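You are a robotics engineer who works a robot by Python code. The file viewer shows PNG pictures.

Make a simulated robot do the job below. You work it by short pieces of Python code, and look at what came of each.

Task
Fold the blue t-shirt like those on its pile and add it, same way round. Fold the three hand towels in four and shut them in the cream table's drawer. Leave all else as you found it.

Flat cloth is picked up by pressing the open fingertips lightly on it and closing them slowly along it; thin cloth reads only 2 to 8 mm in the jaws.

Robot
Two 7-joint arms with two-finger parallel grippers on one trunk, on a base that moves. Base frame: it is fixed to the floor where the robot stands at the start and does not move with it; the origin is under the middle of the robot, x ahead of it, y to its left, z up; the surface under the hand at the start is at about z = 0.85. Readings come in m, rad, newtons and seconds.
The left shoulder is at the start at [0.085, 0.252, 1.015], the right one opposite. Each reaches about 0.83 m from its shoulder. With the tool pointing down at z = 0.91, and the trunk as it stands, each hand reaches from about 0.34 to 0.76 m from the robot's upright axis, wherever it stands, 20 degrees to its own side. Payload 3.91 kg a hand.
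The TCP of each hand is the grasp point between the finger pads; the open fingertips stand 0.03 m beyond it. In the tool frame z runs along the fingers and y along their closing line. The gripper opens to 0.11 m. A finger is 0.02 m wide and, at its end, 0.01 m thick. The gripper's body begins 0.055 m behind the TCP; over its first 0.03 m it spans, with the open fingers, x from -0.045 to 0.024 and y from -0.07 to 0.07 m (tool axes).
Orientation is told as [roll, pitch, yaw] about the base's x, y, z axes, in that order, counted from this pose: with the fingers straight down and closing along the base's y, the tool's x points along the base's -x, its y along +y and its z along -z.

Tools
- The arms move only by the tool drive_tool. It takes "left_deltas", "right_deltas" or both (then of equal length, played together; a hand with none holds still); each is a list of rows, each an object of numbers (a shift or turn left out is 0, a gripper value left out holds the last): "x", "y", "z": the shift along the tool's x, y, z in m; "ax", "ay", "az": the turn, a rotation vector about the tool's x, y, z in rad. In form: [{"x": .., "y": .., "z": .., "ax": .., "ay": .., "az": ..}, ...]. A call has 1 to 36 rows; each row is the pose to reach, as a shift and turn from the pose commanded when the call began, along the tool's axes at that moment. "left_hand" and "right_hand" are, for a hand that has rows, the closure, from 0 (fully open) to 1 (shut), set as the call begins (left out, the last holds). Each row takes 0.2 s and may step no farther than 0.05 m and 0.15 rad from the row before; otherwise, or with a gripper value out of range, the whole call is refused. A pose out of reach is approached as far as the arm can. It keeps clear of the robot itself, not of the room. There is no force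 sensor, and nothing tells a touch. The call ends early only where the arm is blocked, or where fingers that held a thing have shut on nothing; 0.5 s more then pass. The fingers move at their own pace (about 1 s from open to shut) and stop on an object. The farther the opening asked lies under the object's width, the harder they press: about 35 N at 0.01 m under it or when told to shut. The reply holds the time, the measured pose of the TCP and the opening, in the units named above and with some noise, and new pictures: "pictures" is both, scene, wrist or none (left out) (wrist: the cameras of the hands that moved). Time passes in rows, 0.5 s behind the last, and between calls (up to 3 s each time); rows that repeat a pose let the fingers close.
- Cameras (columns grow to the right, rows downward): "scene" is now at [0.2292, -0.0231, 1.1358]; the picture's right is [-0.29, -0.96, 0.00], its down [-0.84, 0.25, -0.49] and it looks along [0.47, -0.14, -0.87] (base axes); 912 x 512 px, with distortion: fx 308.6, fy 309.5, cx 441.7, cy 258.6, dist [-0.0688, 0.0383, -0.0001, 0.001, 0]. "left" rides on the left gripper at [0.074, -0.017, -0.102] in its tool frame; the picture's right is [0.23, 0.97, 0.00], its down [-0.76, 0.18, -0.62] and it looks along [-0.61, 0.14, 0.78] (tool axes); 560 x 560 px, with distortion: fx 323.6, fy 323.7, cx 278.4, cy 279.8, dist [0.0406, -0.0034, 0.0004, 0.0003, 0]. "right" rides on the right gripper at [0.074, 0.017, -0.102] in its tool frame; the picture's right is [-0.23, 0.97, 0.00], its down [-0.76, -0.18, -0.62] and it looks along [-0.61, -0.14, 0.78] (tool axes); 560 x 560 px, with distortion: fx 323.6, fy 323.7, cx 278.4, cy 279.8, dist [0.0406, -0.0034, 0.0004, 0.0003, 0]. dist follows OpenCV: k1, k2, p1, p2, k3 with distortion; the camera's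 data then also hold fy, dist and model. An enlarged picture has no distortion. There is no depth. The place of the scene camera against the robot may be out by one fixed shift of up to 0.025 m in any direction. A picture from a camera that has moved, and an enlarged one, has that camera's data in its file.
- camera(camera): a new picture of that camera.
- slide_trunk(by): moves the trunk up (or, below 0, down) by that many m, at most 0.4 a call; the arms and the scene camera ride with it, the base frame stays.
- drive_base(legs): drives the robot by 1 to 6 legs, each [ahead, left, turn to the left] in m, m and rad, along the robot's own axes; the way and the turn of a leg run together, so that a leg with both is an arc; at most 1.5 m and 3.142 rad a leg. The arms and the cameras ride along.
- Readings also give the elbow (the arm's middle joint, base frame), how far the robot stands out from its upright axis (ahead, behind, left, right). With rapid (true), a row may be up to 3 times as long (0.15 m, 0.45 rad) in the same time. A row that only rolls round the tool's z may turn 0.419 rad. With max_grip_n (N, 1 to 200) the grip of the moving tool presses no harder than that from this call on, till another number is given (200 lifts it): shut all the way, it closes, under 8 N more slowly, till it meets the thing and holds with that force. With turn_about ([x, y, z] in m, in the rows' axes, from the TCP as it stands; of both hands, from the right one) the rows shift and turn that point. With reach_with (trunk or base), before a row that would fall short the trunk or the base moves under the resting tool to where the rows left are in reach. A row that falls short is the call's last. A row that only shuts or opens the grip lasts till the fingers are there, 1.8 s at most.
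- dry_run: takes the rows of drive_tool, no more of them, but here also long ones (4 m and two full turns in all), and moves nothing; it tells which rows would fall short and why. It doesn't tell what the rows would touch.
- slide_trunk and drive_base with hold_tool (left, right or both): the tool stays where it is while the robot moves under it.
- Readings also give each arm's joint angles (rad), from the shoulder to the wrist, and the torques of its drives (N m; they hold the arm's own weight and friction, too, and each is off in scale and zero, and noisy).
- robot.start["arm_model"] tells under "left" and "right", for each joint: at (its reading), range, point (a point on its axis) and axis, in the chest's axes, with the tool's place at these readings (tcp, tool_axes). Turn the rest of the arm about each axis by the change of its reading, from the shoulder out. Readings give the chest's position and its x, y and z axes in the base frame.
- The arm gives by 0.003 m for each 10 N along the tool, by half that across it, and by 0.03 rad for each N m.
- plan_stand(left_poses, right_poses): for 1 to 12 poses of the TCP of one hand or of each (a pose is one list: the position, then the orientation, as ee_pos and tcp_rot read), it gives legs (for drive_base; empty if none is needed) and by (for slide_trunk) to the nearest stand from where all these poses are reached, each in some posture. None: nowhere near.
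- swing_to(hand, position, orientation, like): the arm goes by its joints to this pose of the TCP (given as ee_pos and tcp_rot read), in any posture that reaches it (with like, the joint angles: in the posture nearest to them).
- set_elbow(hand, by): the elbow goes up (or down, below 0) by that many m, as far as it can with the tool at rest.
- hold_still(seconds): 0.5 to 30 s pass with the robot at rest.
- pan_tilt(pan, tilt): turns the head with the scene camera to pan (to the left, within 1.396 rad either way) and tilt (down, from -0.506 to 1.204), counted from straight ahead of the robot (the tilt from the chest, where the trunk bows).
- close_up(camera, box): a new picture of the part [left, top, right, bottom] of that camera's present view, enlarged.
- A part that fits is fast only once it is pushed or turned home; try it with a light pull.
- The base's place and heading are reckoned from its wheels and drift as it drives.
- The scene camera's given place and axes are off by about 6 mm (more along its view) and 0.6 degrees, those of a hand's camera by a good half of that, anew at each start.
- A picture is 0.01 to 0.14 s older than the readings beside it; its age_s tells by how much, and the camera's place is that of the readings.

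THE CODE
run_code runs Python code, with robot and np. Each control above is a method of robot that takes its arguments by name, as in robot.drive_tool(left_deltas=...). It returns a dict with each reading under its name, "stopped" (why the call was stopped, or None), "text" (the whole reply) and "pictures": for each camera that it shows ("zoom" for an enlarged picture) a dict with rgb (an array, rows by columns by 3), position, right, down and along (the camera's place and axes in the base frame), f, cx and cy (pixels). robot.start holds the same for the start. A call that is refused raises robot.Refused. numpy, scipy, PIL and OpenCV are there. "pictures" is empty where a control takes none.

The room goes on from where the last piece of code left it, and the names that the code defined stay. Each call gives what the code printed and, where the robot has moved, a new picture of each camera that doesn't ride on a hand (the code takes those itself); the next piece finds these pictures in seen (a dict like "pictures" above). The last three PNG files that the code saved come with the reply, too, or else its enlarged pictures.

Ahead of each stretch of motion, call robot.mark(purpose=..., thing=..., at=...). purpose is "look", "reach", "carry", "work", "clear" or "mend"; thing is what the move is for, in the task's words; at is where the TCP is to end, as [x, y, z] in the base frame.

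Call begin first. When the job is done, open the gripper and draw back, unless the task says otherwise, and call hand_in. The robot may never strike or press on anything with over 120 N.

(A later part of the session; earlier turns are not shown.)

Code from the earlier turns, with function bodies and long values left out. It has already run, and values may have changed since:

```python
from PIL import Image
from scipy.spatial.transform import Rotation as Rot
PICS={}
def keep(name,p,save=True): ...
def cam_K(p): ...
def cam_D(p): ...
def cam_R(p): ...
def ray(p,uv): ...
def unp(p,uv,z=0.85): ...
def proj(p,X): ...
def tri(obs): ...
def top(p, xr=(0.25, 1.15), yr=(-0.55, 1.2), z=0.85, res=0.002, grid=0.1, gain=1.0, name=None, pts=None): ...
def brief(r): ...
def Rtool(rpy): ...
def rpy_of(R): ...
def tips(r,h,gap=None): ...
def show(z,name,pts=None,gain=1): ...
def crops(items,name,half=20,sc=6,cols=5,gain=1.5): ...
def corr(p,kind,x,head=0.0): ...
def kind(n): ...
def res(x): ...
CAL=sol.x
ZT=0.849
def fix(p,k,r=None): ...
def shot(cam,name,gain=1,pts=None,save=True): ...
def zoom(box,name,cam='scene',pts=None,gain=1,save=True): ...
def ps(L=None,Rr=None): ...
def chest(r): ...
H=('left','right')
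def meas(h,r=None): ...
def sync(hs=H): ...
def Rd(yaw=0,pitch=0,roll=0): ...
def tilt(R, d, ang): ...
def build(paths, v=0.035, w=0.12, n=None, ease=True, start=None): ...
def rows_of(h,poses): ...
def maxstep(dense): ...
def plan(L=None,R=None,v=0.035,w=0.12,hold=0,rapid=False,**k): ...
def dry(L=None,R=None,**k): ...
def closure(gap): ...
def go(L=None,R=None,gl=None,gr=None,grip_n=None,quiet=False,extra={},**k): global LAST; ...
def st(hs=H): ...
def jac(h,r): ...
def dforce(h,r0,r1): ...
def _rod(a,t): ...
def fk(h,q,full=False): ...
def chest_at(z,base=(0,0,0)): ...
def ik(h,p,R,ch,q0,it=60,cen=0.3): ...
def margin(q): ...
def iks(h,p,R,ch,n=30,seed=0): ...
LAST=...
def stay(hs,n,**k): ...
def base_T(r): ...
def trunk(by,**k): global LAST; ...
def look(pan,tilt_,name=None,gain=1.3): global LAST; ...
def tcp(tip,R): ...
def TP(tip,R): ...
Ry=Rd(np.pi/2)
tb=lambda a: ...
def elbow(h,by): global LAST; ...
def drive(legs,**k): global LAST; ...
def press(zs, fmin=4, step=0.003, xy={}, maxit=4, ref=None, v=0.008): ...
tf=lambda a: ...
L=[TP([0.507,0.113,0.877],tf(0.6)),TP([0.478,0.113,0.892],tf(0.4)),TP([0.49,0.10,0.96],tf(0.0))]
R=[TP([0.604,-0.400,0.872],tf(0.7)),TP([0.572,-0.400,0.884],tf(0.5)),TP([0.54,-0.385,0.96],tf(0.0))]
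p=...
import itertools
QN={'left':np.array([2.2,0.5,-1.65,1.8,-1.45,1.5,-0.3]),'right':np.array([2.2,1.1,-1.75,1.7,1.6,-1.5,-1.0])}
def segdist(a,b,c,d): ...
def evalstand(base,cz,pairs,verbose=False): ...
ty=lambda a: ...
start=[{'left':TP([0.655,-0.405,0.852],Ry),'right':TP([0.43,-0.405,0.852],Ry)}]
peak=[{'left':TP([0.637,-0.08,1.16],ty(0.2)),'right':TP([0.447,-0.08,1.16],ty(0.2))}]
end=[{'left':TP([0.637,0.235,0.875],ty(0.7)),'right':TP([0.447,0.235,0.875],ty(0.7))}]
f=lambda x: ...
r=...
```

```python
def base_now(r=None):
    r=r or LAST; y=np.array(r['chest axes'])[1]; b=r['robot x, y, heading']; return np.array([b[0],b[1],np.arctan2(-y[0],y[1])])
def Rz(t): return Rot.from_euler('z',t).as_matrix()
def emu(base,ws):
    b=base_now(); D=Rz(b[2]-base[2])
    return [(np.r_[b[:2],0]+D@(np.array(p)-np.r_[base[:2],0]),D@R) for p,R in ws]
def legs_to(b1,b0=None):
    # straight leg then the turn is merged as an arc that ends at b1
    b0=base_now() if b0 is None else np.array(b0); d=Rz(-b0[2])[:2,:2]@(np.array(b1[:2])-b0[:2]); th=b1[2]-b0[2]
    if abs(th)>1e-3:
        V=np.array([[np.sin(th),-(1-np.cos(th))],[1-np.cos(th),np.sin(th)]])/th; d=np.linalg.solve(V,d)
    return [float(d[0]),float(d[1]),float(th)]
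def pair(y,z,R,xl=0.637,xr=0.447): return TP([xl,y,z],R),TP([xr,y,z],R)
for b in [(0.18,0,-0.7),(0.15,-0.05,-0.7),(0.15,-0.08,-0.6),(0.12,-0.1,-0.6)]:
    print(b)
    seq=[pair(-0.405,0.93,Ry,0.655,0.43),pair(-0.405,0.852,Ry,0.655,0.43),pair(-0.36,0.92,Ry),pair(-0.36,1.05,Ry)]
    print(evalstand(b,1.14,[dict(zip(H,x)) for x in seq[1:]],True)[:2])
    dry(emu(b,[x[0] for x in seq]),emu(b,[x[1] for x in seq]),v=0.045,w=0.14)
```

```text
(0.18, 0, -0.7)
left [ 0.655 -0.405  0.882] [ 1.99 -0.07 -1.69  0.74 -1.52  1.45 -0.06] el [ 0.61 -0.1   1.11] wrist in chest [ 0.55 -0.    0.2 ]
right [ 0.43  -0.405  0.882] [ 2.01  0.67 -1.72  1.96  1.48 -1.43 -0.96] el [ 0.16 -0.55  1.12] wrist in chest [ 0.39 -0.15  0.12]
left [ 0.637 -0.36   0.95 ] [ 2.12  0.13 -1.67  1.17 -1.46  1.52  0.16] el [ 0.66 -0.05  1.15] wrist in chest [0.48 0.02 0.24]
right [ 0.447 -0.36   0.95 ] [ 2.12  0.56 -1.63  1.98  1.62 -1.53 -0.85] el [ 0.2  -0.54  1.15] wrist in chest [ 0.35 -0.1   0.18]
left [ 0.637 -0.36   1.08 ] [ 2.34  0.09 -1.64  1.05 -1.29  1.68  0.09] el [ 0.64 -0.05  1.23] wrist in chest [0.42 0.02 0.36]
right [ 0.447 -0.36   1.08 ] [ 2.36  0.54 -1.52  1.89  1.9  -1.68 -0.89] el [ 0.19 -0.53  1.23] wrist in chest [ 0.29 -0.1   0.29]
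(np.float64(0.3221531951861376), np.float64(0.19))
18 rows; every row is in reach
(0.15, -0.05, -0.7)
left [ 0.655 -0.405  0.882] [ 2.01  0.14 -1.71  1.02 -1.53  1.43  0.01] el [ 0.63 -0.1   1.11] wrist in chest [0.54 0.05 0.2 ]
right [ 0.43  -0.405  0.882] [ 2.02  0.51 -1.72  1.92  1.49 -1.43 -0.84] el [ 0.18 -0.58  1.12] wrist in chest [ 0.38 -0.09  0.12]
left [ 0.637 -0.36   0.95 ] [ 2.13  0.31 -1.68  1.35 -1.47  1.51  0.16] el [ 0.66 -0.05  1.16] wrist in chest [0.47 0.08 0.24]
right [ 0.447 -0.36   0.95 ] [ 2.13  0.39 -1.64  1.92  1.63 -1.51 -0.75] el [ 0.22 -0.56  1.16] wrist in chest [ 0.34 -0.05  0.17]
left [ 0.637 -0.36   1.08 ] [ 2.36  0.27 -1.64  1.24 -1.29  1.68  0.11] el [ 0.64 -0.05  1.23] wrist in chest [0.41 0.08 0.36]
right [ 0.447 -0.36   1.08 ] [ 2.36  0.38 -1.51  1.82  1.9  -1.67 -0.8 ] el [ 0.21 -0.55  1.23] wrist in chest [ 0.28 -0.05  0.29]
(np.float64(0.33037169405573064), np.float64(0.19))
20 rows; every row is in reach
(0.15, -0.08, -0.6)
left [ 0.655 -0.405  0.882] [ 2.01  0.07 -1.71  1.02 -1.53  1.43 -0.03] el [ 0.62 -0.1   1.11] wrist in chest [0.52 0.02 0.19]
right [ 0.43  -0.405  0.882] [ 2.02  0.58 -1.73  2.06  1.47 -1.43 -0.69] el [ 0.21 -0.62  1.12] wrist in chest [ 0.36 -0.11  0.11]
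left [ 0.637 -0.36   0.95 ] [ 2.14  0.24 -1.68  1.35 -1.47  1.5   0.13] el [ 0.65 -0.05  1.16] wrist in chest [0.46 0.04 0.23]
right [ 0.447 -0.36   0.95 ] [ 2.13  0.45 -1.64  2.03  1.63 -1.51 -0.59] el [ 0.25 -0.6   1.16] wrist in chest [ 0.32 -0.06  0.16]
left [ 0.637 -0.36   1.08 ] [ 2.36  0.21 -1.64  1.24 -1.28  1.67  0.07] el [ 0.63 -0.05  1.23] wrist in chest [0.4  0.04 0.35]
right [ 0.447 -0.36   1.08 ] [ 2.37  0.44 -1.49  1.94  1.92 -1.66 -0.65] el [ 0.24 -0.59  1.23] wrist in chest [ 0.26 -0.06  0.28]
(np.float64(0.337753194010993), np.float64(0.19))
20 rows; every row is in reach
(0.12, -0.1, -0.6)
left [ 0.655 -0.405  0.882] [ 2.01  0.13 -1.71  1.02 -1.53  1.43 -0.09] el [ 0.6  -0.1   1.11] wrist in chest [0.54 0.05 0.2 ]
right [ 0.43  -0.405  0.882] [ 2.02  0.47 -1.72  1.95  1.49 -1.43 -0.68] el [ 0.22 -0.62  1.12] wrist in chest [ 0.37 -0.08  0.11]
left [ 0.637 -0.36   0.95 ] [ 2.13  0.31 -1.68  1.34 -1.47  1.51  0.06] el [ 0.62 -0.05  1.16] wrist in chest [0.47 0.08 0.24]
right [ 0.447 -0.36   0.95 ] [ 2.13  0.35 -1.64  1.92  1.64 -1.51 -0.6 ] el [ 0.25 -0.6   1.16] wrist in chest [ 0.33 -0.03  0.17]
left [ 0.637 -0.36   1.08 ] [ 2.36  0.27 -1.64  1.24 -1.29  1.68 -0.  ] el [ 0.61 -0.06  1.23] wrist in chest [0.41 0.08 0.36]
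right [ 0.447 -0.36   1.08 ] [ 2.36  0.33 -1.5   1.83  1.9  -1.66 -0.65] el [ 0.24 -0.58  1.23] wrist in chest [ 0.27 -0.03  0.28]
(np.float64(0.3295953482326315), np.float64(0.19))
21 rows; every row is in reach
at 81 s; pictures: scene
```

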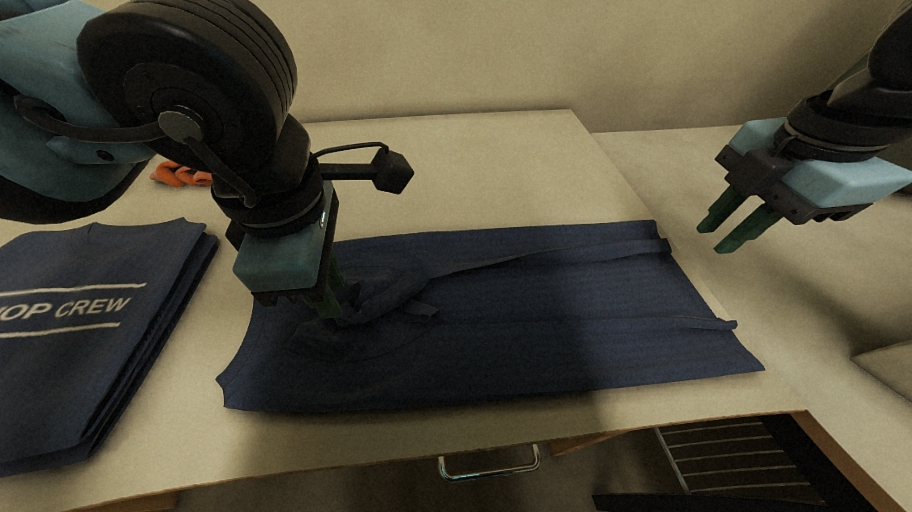

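```python
b=(0.155,-0.02,-0.7)
pl,pr=pair(-0.405,0.935,Ry,0.648,0.435)
L,R=emu(b,[pl]),emu(b,[pr])
robot.mark(purpose='reach',thing='blue t-shirt, both hem corners',at=[0.435,-0.405,0.885])
r=dry(L,R)
if 'every row' in r['text']:
    go(L,R,gl=0.036,gr=0.036)
    el=np.array(LAST['right_elbow']); bn=base_now(); print('elbow after',np.r_[b[:2],0]+Rz(b[2]-bn[2])@(el-np.r_[bn[:2],0]),legs_to(b))
```

```text
10 rows; every row is in reach
left [0.7163 0.0256 0.9667] err mm [0.1 1.3 1.7] rot err [ 0.    -0.     0.005] gap 0.0354 q [ 2.14  0.03 -1.69  0.89 -1.42  1.54 -0.02] elbow [0.49 0.24 1.16]
right [ 0.5537 -0.1116  0.9634] err mm [-0.2  2.1 -1.6] rot err [-0.009  0.006 -0.002] gap 0.036 q [ 2.2   0.56 -1.69  1.9   1.69 -1.5  -0.94] elbow [ 0.45 -0.4   1.17]
t 83.1 base [0.0912, -0.0019, 0.007] chest [0.1403, 0.0, 1.1404]
elbow after [ 0.1736 -0.5594  1.1741] [0.06753982394985442, 0.00481117295749178, -0.7048999607842316]
at 83 s; pictures: scene
```

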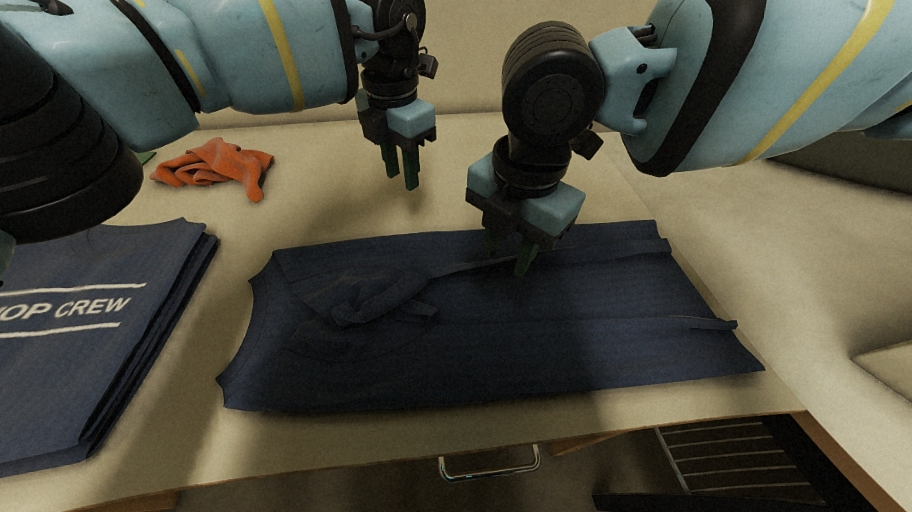

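```python
zoom([200,230,480,420],'z6',gain=2.4)
drive([legs_to(b)])
print(base_now())
for h in H:
    zoom([140,60,440,330],h[0]+'3',h,gain=2,pts=np.c_[tips(LAST,h)[:,:2]+(CAL[21:23] if h=='left' else CAL[24:26]),np.full(8,ZT+0.006)])
```

```text
left [ 0.6576 -0.3897  0.9667] err mm [0.9 0.9 1.7] rot err [-0.002 -0.001  0.004] gap 0.0354 q [ 2.15  0.04 -1.69  0.89 -1.42  1.54 -0.02] elbow [ 0.61 -0.08  1.16]
right [ 0.4443 -0.3941  0.9636] err mm [ 1.2  1.8 -1.6] rot err [-0.004  0.011 -0.002] gap 0.036 q [ 2.2   0.56 -1.69  1.91  1.69 -1.5  -0.94] elbow [ 0.18 -0.56  1.17]
t 85.4 base [0.1545, -0.0194, -0.673] chest [0.1938, -0.0472, 1.1404]
[ 0.1545 -0.0194 -0.6761]
at 85 s; pictures: scene, z6.png, l3.png, r3.png
```

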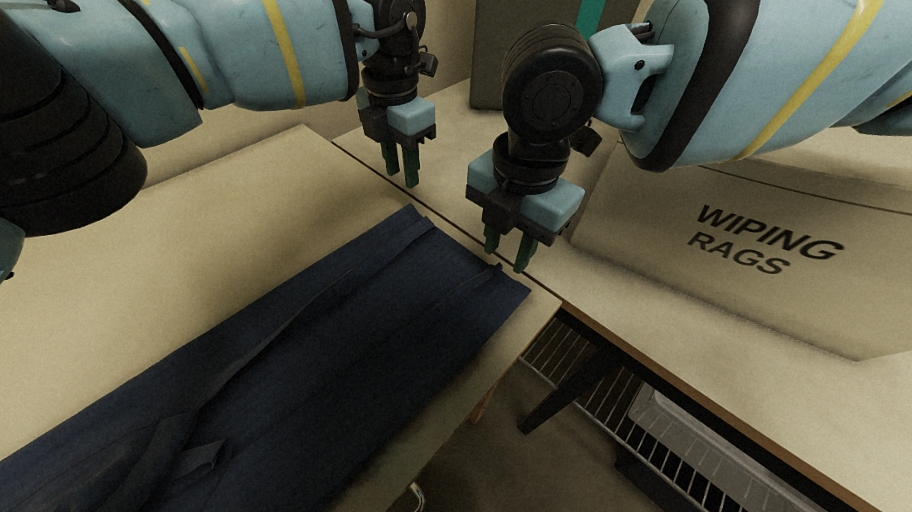

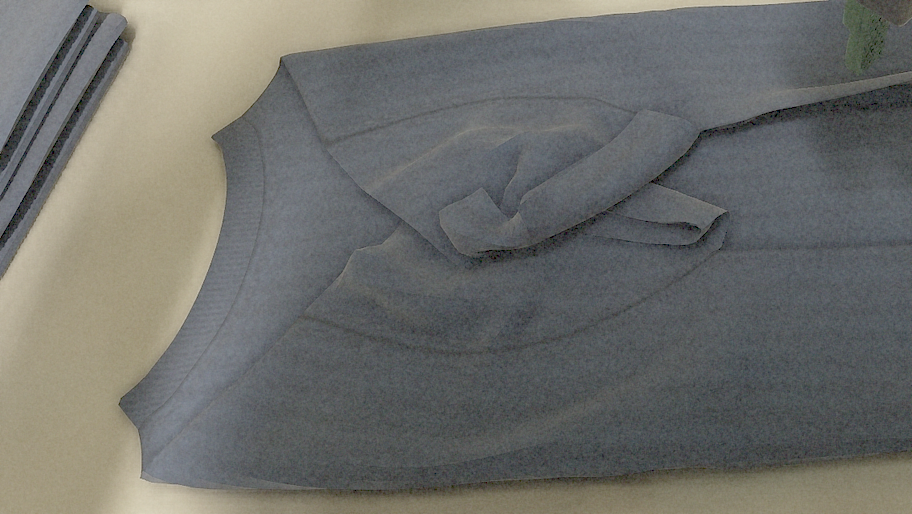

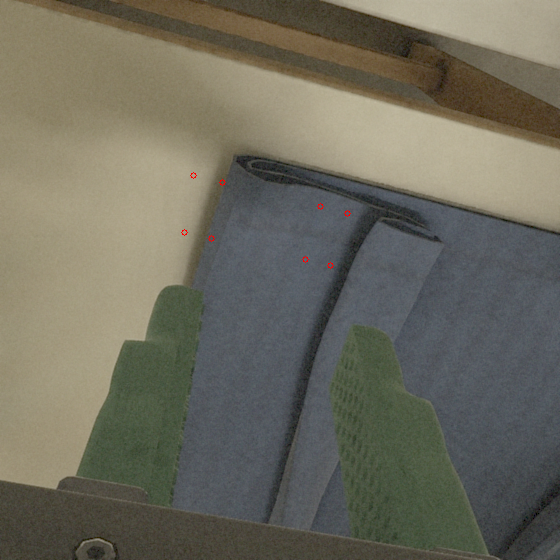

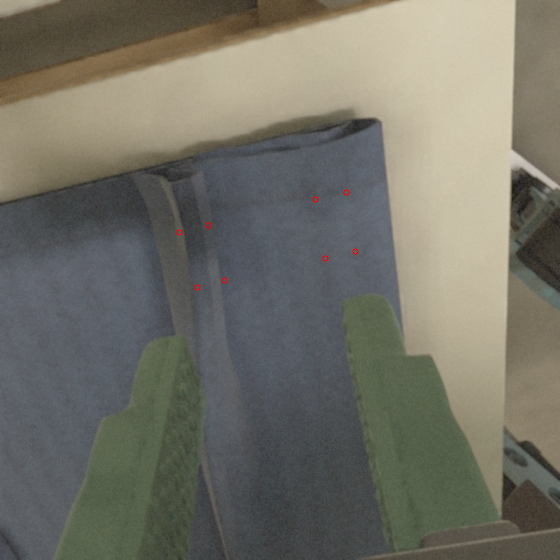

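```python
def unph(h,name,uv,z):
    # point in the hand's own reckoning (what to command that hand)
    o=CAL[21:24] if h=='left' else CAL[24:27]
    return unp(PICS[name],uv,z)-o
print(unph('left','l3',[(234,156),(190,287),(380,219),(440,240),(320,185),(555,232)],ZT+0.007))
print(unph('right','r3',[(380,120),(400,320),(203,170),(0,205),(510,230)],ZT+0.007))
p=shot('scene','s6',save=False); top(p,xr=(0.25,0.8),yr=(-0.55,0.1),z=ZT+0.005,res=0.001,gain=2.2,name='t6',grid=0.05)
print(unp(p,[(303,123),(563,299)],ZT))
```

```text
[[ 0.6734 -0.4089  0.8523]
 [ 0.679  -0.3589  0.8523]
 [ 0.6184 -0.4017  0.8523]
 [ 0.5946 -0.4002  0.8523]
 [ 0.6427 -0.4073  0.8523]
 [ 0.556  -0.4135  0.8523]]
[[ 0.4039 -0.4237  0.8592]
 [ 0.4025 -0.3562  0.8592]
 [ 0.4592 -0.421   0.8592]
 [ 0.5262 -0.4241  0.8592]
 [ 0.3646 -0.3819  0.8592]]
[[ 1.1273 -0.4301  0.849 ]
 [ 0.3702 -0.455   0.849 ]]
at 85 s; pictures: t6.png
```

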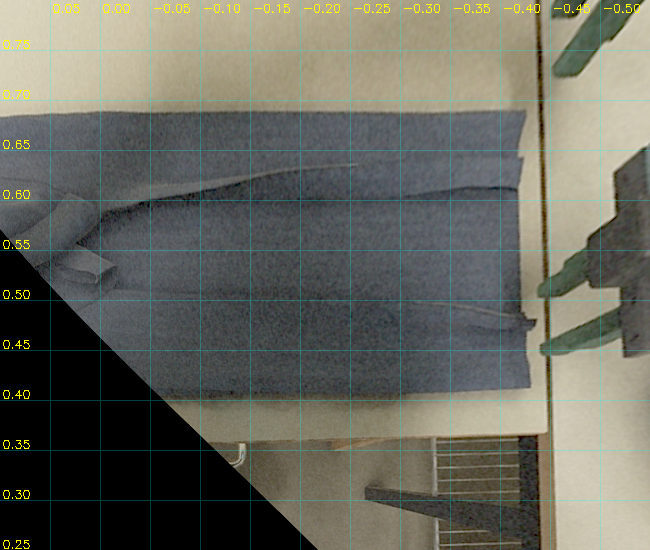

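```python
L=[([0.646,-0.393,0.91],Ry),([0.646,-0.393,0.895],None)]
R=[([0.433,-0.408,0.91],Ry),([0.433,-0.408,0.90],None)]
r=dry(L,R,v=0.025)
if 'every row' in r['text']:
    go(L,R,v=0.025)
    r0=LAST
    ok=press({'left':0.876,'right':0.882})
    for h in H: zoom([160,120,420,330],h[0]+'3',h,gain=2)
```

```text
5 rows; every row is in reach
left [ 0.6464 -0.3926  0.8965] err mm [0.4 0.4 1.5] rot err [-0.002 -0.002  0.007] gap 0.0354 q [ 2.04  0.02 -1.73  0.91 -1.48  1.44 -0.01] elbow [ 0.61 -0.09  1.12]
right [ 0.4331 -0.4073  0.8983] err mm [ 0.1  0.7 -1.7] rot err [-0.005  0.014 -0.003] gap 0.036 q [ 2.09  0.6  -1.75  1.92  1.55 -1.43 -0.92] elbow [ 0.18 -0.57  1.14]
t 86.8 base [0.1546, -0.0195, -0.675] chest [0.1936, -0.0475, 1.1404]
{'left': ([0.1, -0.4, 4.9], 0.8808, 0.876), 'right': ([3.0, -0.3, 13.0], 0.8864, 0.882)}
at 88 s; pictures: scene, l3.png, r3.png
```

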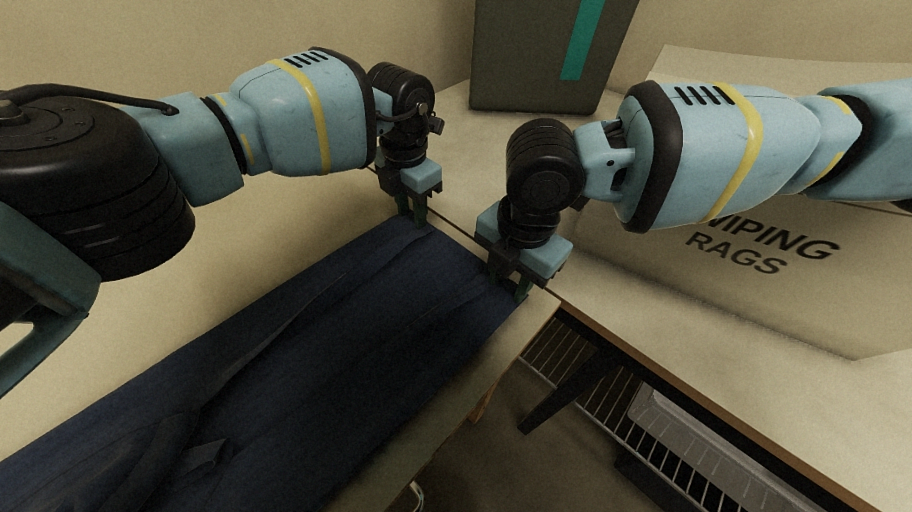

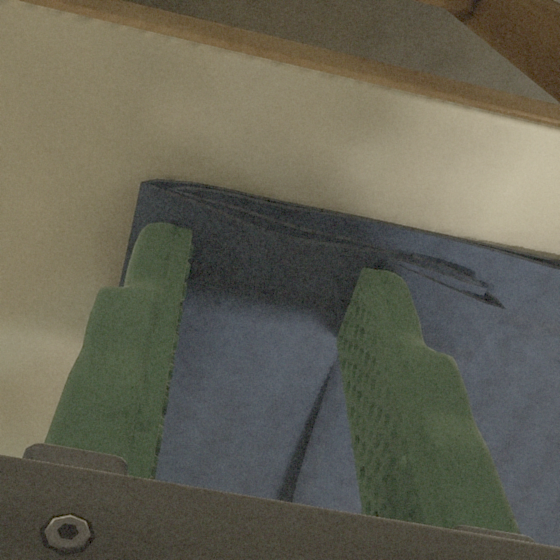

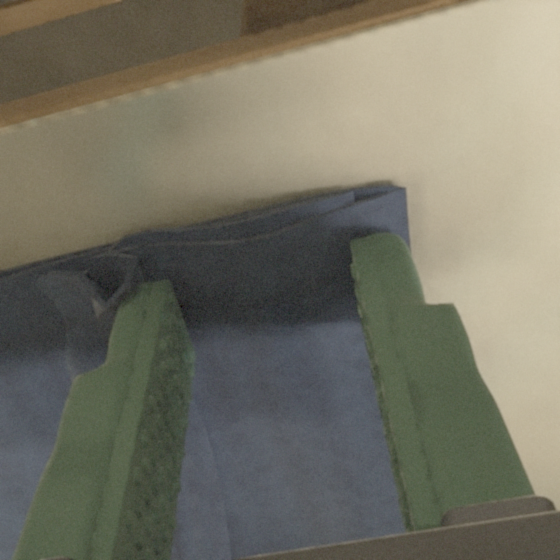

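```python
go(L=[([0.634,-0.393,0.8745],None)],R=[([0.445,-0.408,0.8835],None)],n=5,ease=False,hold=4,gl=0,gr=0,grip_n=7)
for h in H: zoom([160,120,420,330],h[0]+'3',h,gain=2); print(dforce(h,r0,LAST))
```

```text
left [ 0.6342 -0.3924  0.8803] err mm [0.2 0.6 5.8] rot err [-0.003 -0.     0.005] gap 0.0023 q [ 2.01  0.02 -1.74  0.94 -1.49  1.41  0.02] elbow [ 0.61 -0.09  1.12]
right [ 0.446  -0.4063  0.8866] err mm [1.  1.7 3.1] rot err [-0.005  0.    -0.005] gap 0.0067 q [ 2.07  0.56 -1.77  1.87  1.53 -1.39 -0.93] elbow [ 0.18 -0.56  1.13]
t 90.0 base [0.1546, -0.0195, -0.675] chest [0.1932, -0.0464, 1.1414]
[ 1.2872 -2.0448  5.1592]
[ 4.3185  1.1572 10.5147]
at 90 s; pictures: scene, l3.png, r3.png
```

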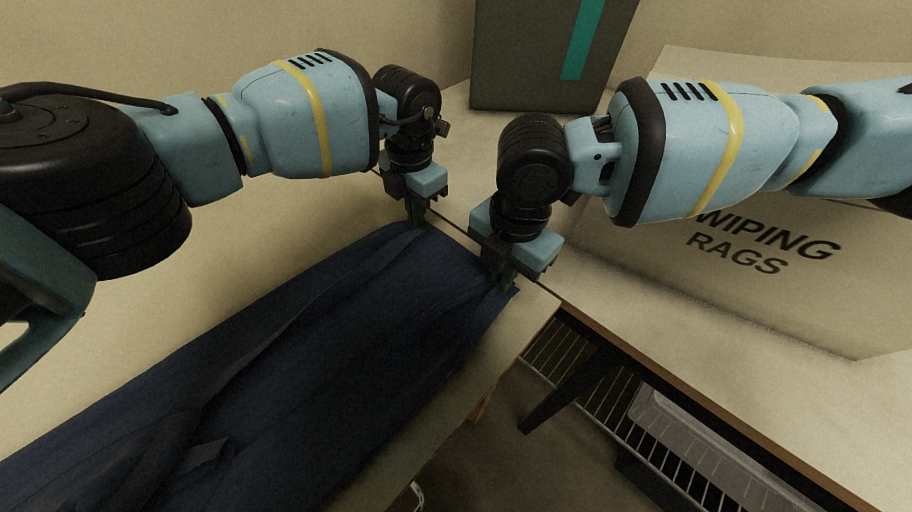

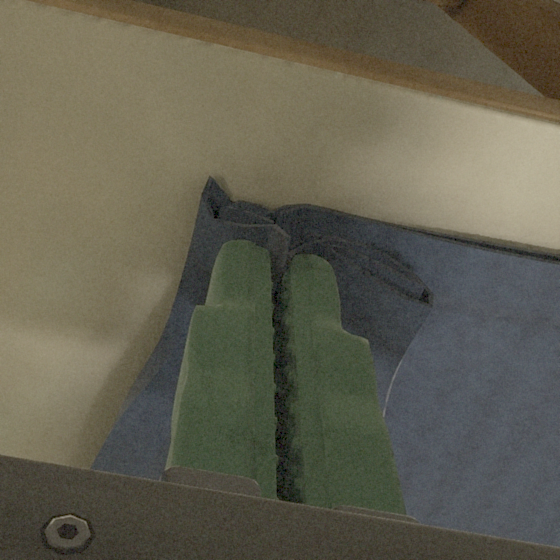

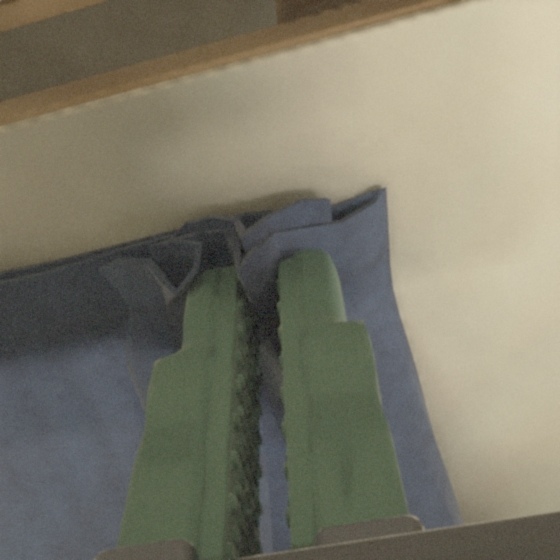

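```python
robot.mark(purpose='work',thing='blue t-shirt: fold the hem up to the collar',at=[0.446,0.22,0.90])
go(L=[([0.634,-0.393,0.885],None),([0.634,-0.365,0.925],None)],R=[([0.445,-0.408,0.89],None),([0.445,-0.378,0.93],None)],v=0.02,gl=0,gr=0,grip_n=25)
for h in H: zoom([140,80,440,330],h[0]+'3',h,gain=2)
zoom([330,150,580,360],'z6',gain=2.2)
```

```text
left [ 0.6344 -0.3652  0.927 ] err mm [ 0.4 -0.2  2. ] rot err [ 0.    -0.005  0.005] gap 0.0023 q [ 2.1   0.14 -1.71  1.15 -1.47  1.47  0.11] elbow [ 0.64 -0.06  1.15]
right [ 0.4455 -0.3767  0.9284] err mm [ 0.5  1.3 -1.6] rot err [-0.005  0.012 -0.006] gap 0.0043 q [ 2.14  0.52 -1.72  1.92  1.62 -1.46 -0.85] elbow [ 0.2  -0.55  1.16]
t 92.0 base [0.1546, -0.0195, -0.675] chest [0.1936, -0.0476, 1.1404]
at 92 s; pictures: scene, l3.png, r3.png, z6.png
```

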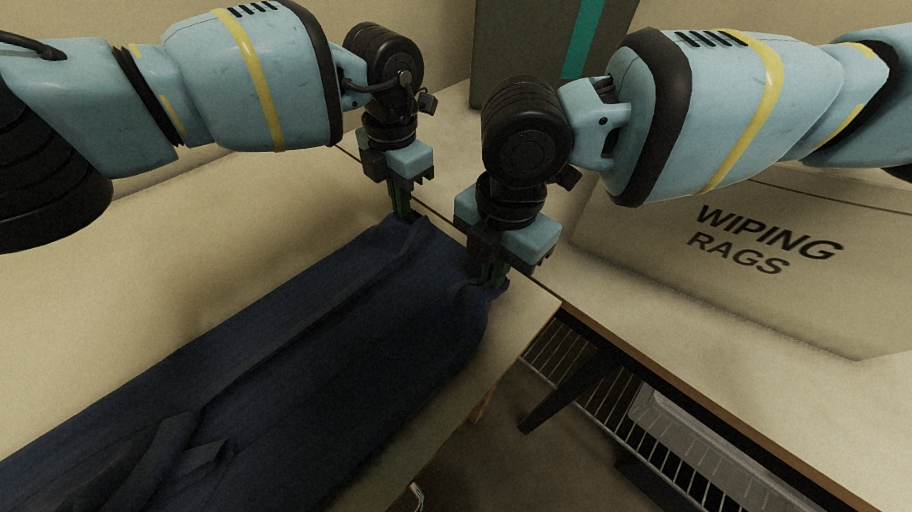

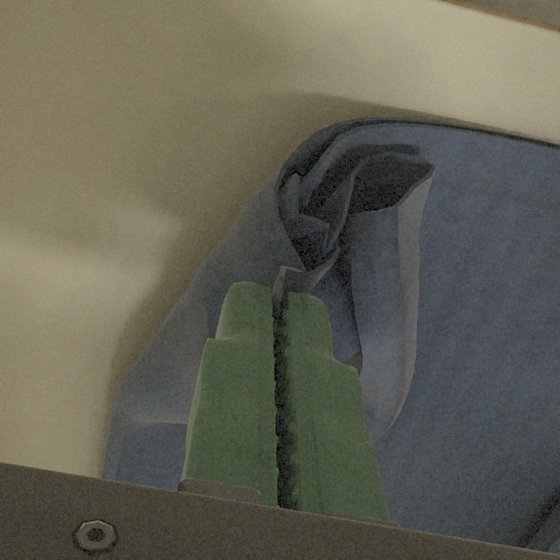

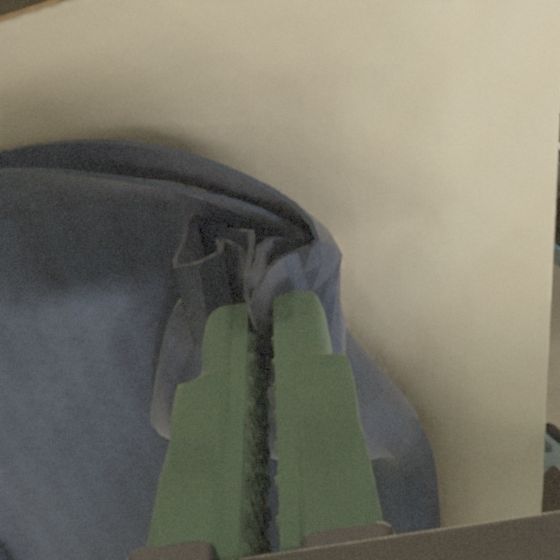

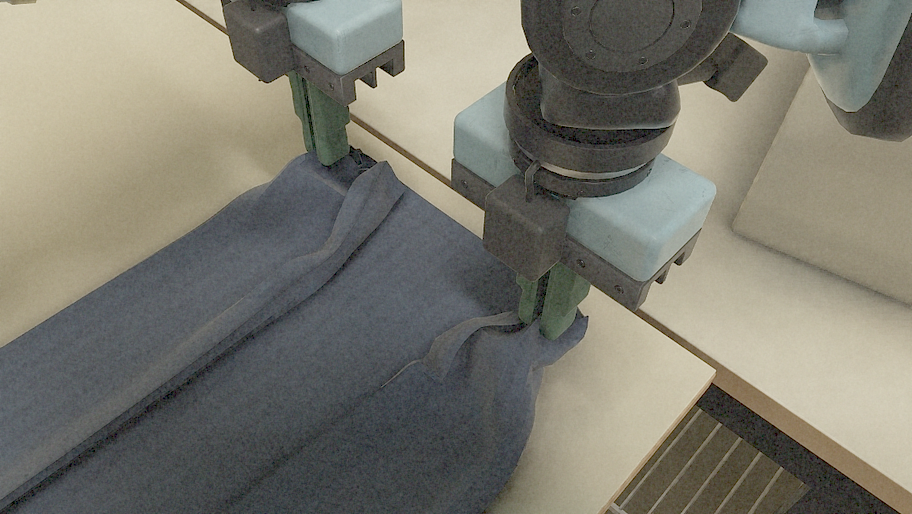

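```python
L=[([0.675,-0.335,0.97],Ry)]; R=[([0.408,-0.345,0.975],Ry)]
r=dry(L,R,v=0.02)
if 'every row' in r['text']:
    go(L,R,v=0.02)
    for h in H: shot(h,h[0]+'3',gain=2)
    zoom([280,110,600,400],'z6',gain=2.2)
```

```text
6 rows; every row is in reach
left [ 0.6752 -0.3344  0.9718] err mm [0.2 0.6 1.8] rot err [ 0.    -0.005  0.005] gap 0.0023 q [ 2.17  0.25 -1.68  1.18 -1.44  1.54  0.04] elbow [ 0.65 -0.03  1.17]
right [ 0.4095 -0.3441  0.9735] err mm [ 1.5  0.9 -1.5] rot err [-0.003  0.01  -0.006] gap 0.0043 q [ 2.21  0.55 -1.65  2.09  1.7  -1.52 -0.71] elbow [ 0.19 -0.56  1.18]
t 93.8 base [0.1546, -0.0195, -0.675] chest [0.1937, -0.0475, 1.1404]
at 95 s; pictures: scene, l3.png, r3.png, z6.png
```

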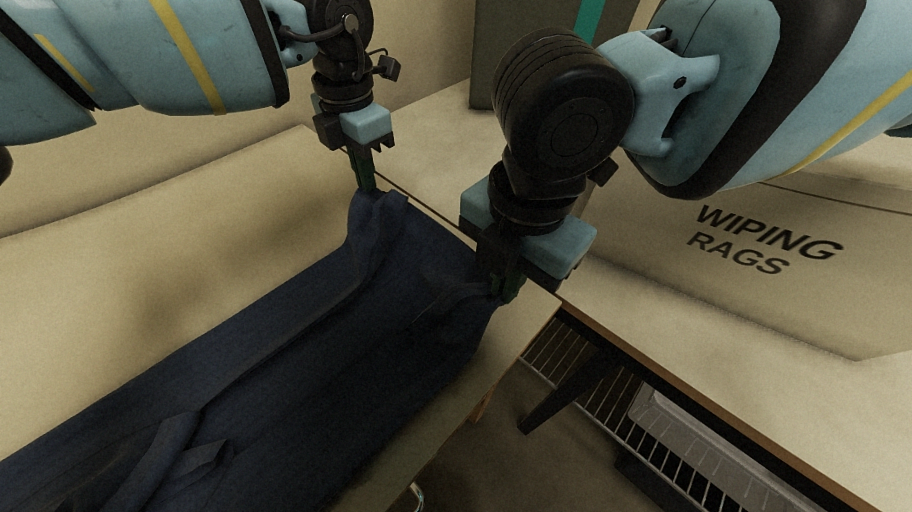

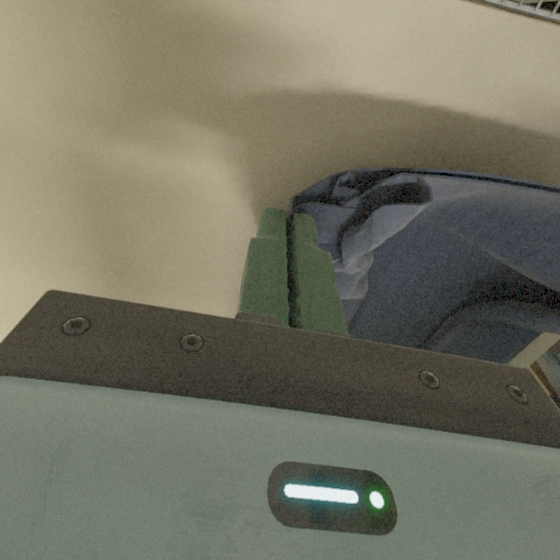

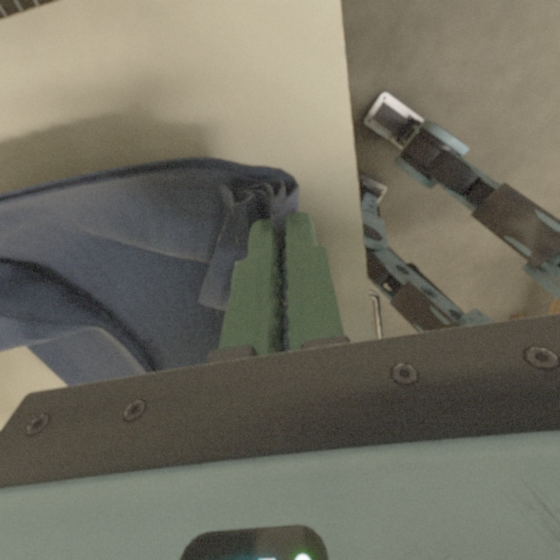

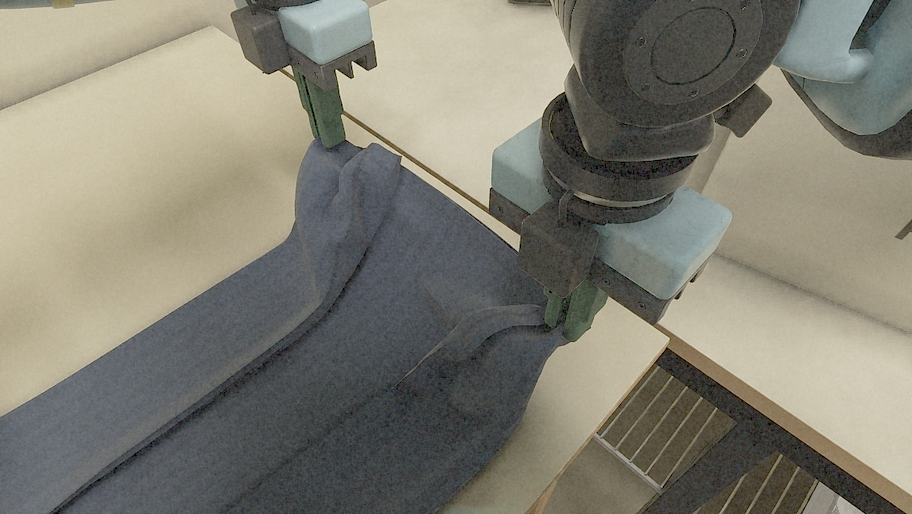

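```python
def pair(y,z,R,xl=0.675,xr=0.408): return TP([xl,y,z],R),TP([xr,y-0.005,z+0.005],R)
bn=base_now()
for b in [(0.155,0.40,-0.676),(0.155,0.47,-0.676),(0.12,0.40,-0.676),(0.10,0.36,-0.6)]:
  for a in (0.0,0.4):
    seq=[pair(0.05,1.04,ty(a)),pair(0.235,0.872,ty(a))]
    print(b,a,evalstand(b,1.14,[dict(zip(H,x)) for x in seq])[:2],end=' ')
    dry(emu(b,[x[0] for x in seq]),emu(b,[x[1] for x in seq]),v=0.045,w=0.14)
```

```text
(0.155, 0.4, -0.676) 0.0 (np.float64(0.31790273166679617), np.float64(0.2623248750873278)) 15 rows; every row is in reach
(0.155, 0.4, -0.676) 0.4 (np.float64(0.22454076610497417), np.float64(0.2502896243465246)) 15 rows; every row is in reach
(0.155, 0.47, -0.676) 0.0 (-1, 0) 16 rows; left hand would fall short: row 4, 5, 6, 7, 8, 9 (row 4: the arm would meet the robot's body; short by 0.012 m and 0.0 rad; another posture of the arm reaches the last pose; with reach_with the robot looks for a place from which the rows are in reach)
(0.155, 0.47, -0.676) 0.4 (np.float64(0.22947762219599843), np.float64(0.2654504216523816)) 16 rows; every row is in reach
(0.12, 0.4, -0.676) 0.0 (np.float64(0.29186161895888296), np.float64(0.2506113804976783)) 15 rows; every row is in reach
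(0.12, 0.4, -0.676) 0.4 (np.float64(0.20295163029409935), np.float64(0.2574995137480102)) 15 rows; every row is in reach
(0.1, 0.36, -0.6) 0.0 (np.float64(0.29266817562054426), np.float64(0.2452255540761744)) 15 rows; every row is in reach
(0.1, 0.36, -0.6) 0.4 (np.float64(0.14411277661897015), np.float64(0.24320258655355365)) 15 rows; every row is in reach
at 95 s; pictures: scene
```

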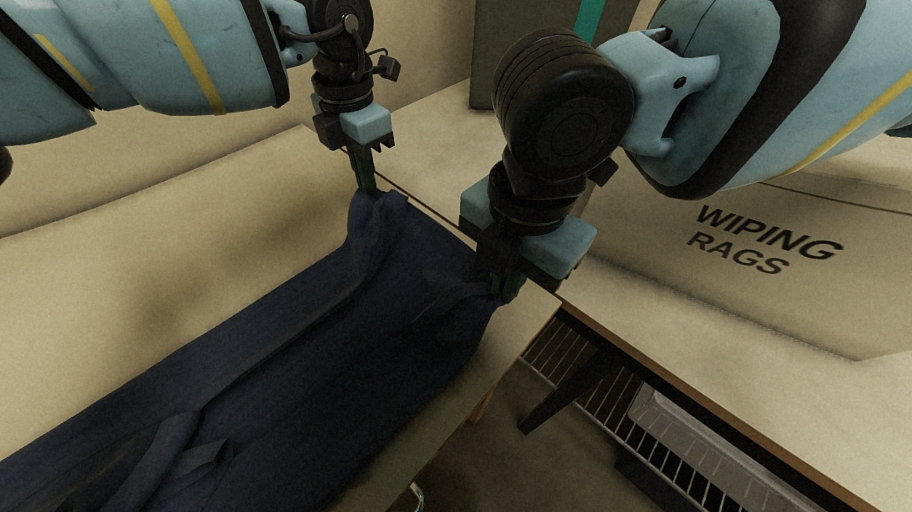

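```python
L,R=pair(-0.33,1.025,Ry)
r=dry([L],[R],v=0.025)
if 'every row' in r['text']:
    go([L],[R],v=0.025,quiet=True)
    bn=base_now(); drive([legs_to([bn[0],bn[1]+0.39,bn[2]])])
    for h in H: shot(h,h[0]+'3',gain=2)
    p=shot('scene','s6',save=False); top(p,xr=(0.25,0.85),yr=(-0.3,0.5),z=ZT+0.005,res=0.001,gain=2.2,name='t6',grid=0.05)
```

```text
6 rows; every row is in reach
left [0.6849 0.0629 1.0571] err mm [0.1 0.4 2.4] rot err [ 0.    -0.005  0.005] gap 0.0023 q [ 2.3   0.24 -1.64  1.13 -1.35  1.67  0.01] elbow [0.65 0.37 1.21]
right [0.4198 0.056  1.0587] err mm [ 1.7  1.9 -1.5] rot err [-0.     0.009 -0.004] gap 0.0043 q [ 2.36  0.52 -1.53  2.03  1.9  -1.62 -0.72] elbow [ 0.2  -0.16  1.22]
t 100.4 base [0.1604, 0.3658, -0.663] chest [0.2005, 0.3392, 1.1399]
at 101 s; pictures: scene, l3.png, r3.png, t6.png
```

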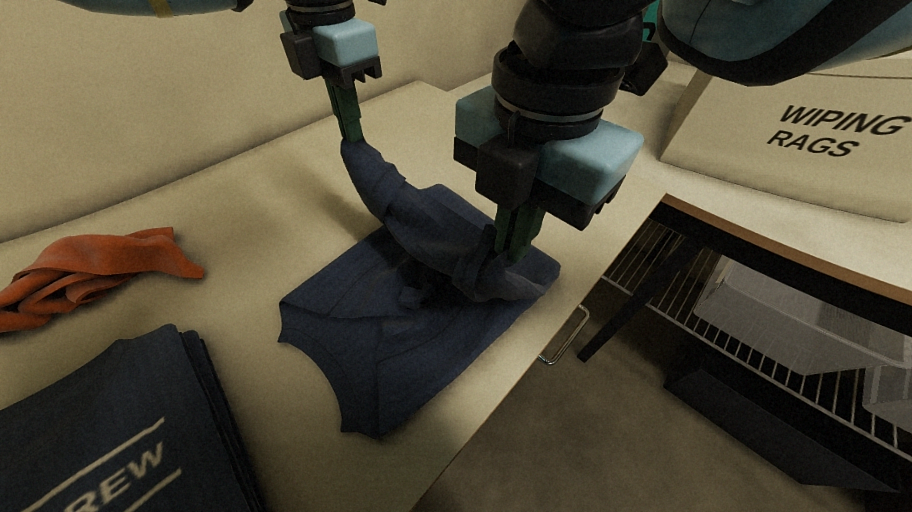

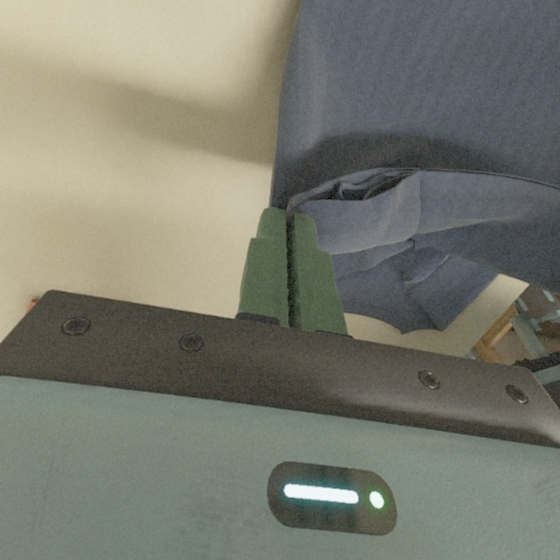

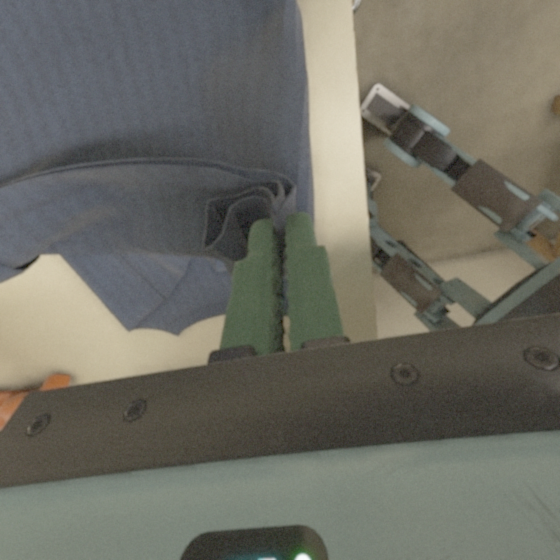

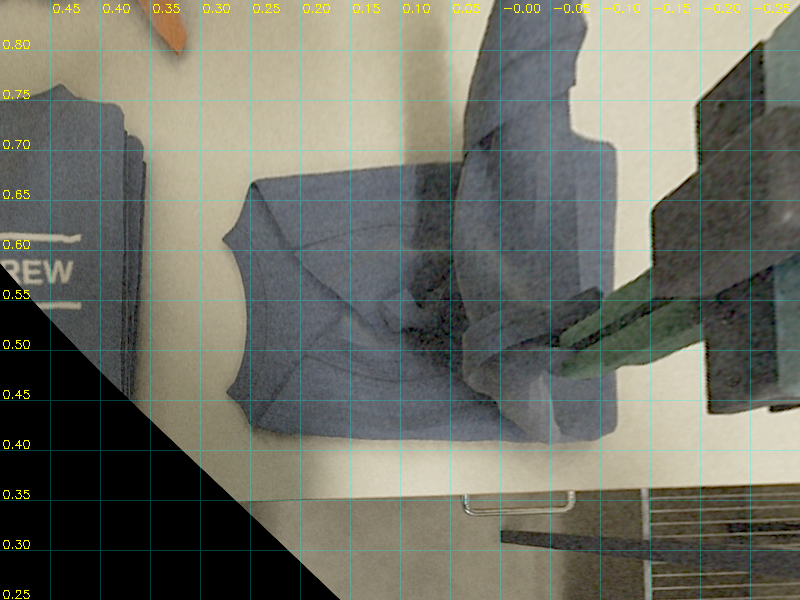

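```python
w1=pair(0.15,0.96,ty(0.25),0.68,0.404); w2=pair(0.245,0.880,ty(0.4),0.679,0.402)
L=[w1[0],w2[0]];R=[w1[1],w2[1]]
r=dry(L,R,v=0.025)
```

```text
12 rows; every row is in reach
at 101 s; pictures: scene
```

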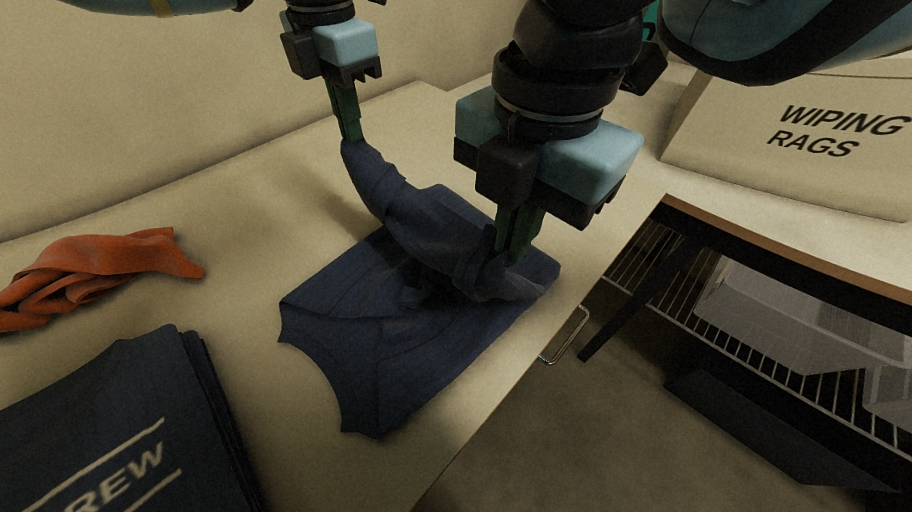

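```python
go(L,R,v=0.025)
for h in H: shot(h,h[0]+'3',gain=2)
p=shot('scene','s6',save=False); top(p,xr=(0.25,0.85),yr=(-0.3,0.5),z=ZT+0.01,res=0.001,gain=2.2,name='t6',grid=0.05)
```

```text
left [0.6788 0.2568 0.9093] err mm [-0.2  0.1  1.7] rot err [ 0.002 -0.004  0.005] gap 0.0023 q [ 2.03  1.09 -1.7   2.11 -1.71  1.06  0.14] elbow [0.68 0.64 1.12]
right [0.4034 0.2536 0.9109] err mm [ 1.4  1.9 -1.7] rot err [0.002 0.01  0.001] gap 0.0043 q [ 2.09 -0.26 -1.73  1.98  1.55 -1.8   0.  ] elbow [0.38 0.02 1.14]
t 104.2 base [0.1604, 0.366, -0.663] chest [0.2009, 0.3386, 1.1392]
at 105 s; pictures: scene, l3.png, r3.png, t6.png
```

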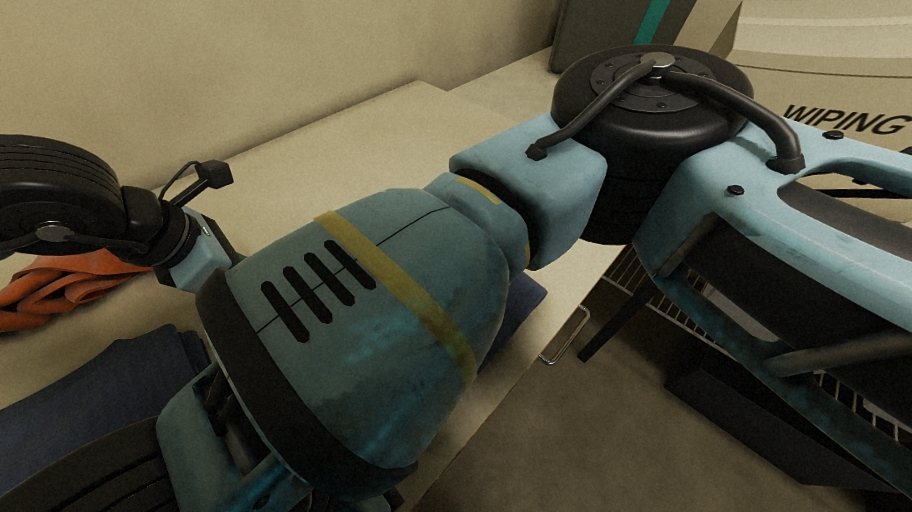

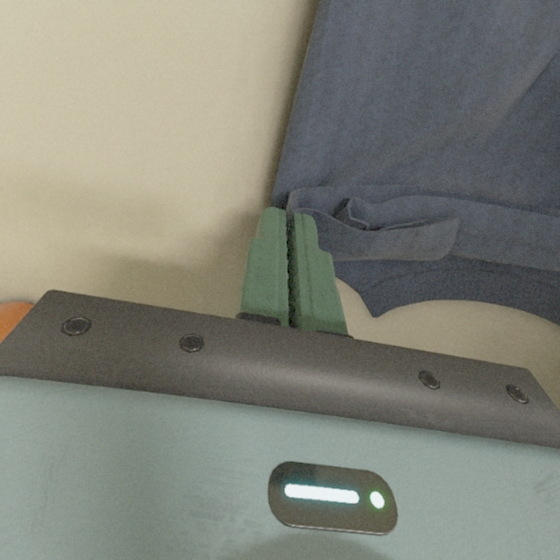

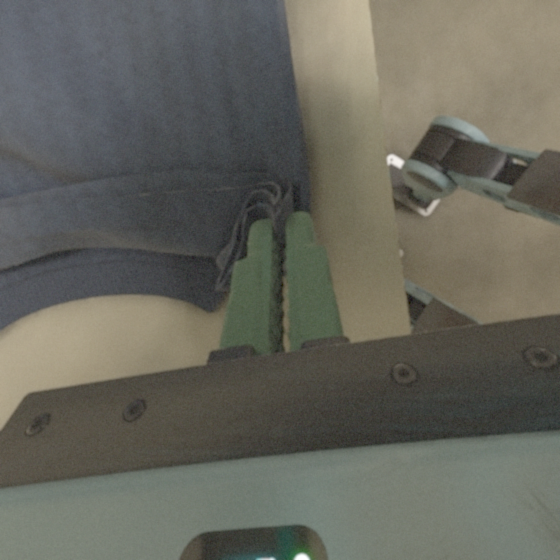

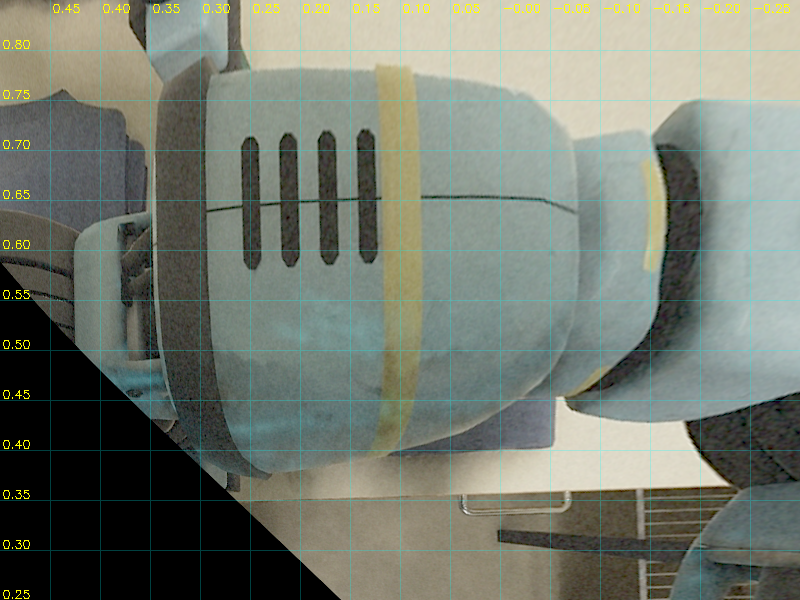

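```python
kw=dict(xr=(0.33,0.76),yr=(-0.1,0.36),z=ZT+0.012,res=0.0008,gain=2.2,grid=0.05)
Image.fromarray(np.hstack([top(PICS['l3'],**kw),top(PICS['r3'],**kw)])).save('t6.png')
zoom([250,120,560,360],'z6','left',gain=2.2); zoom([0,100,340,360],'z7','right',gain=2.0)
```

```text
at 105 s; pictures: t6.png, z6.png, z7.png
```

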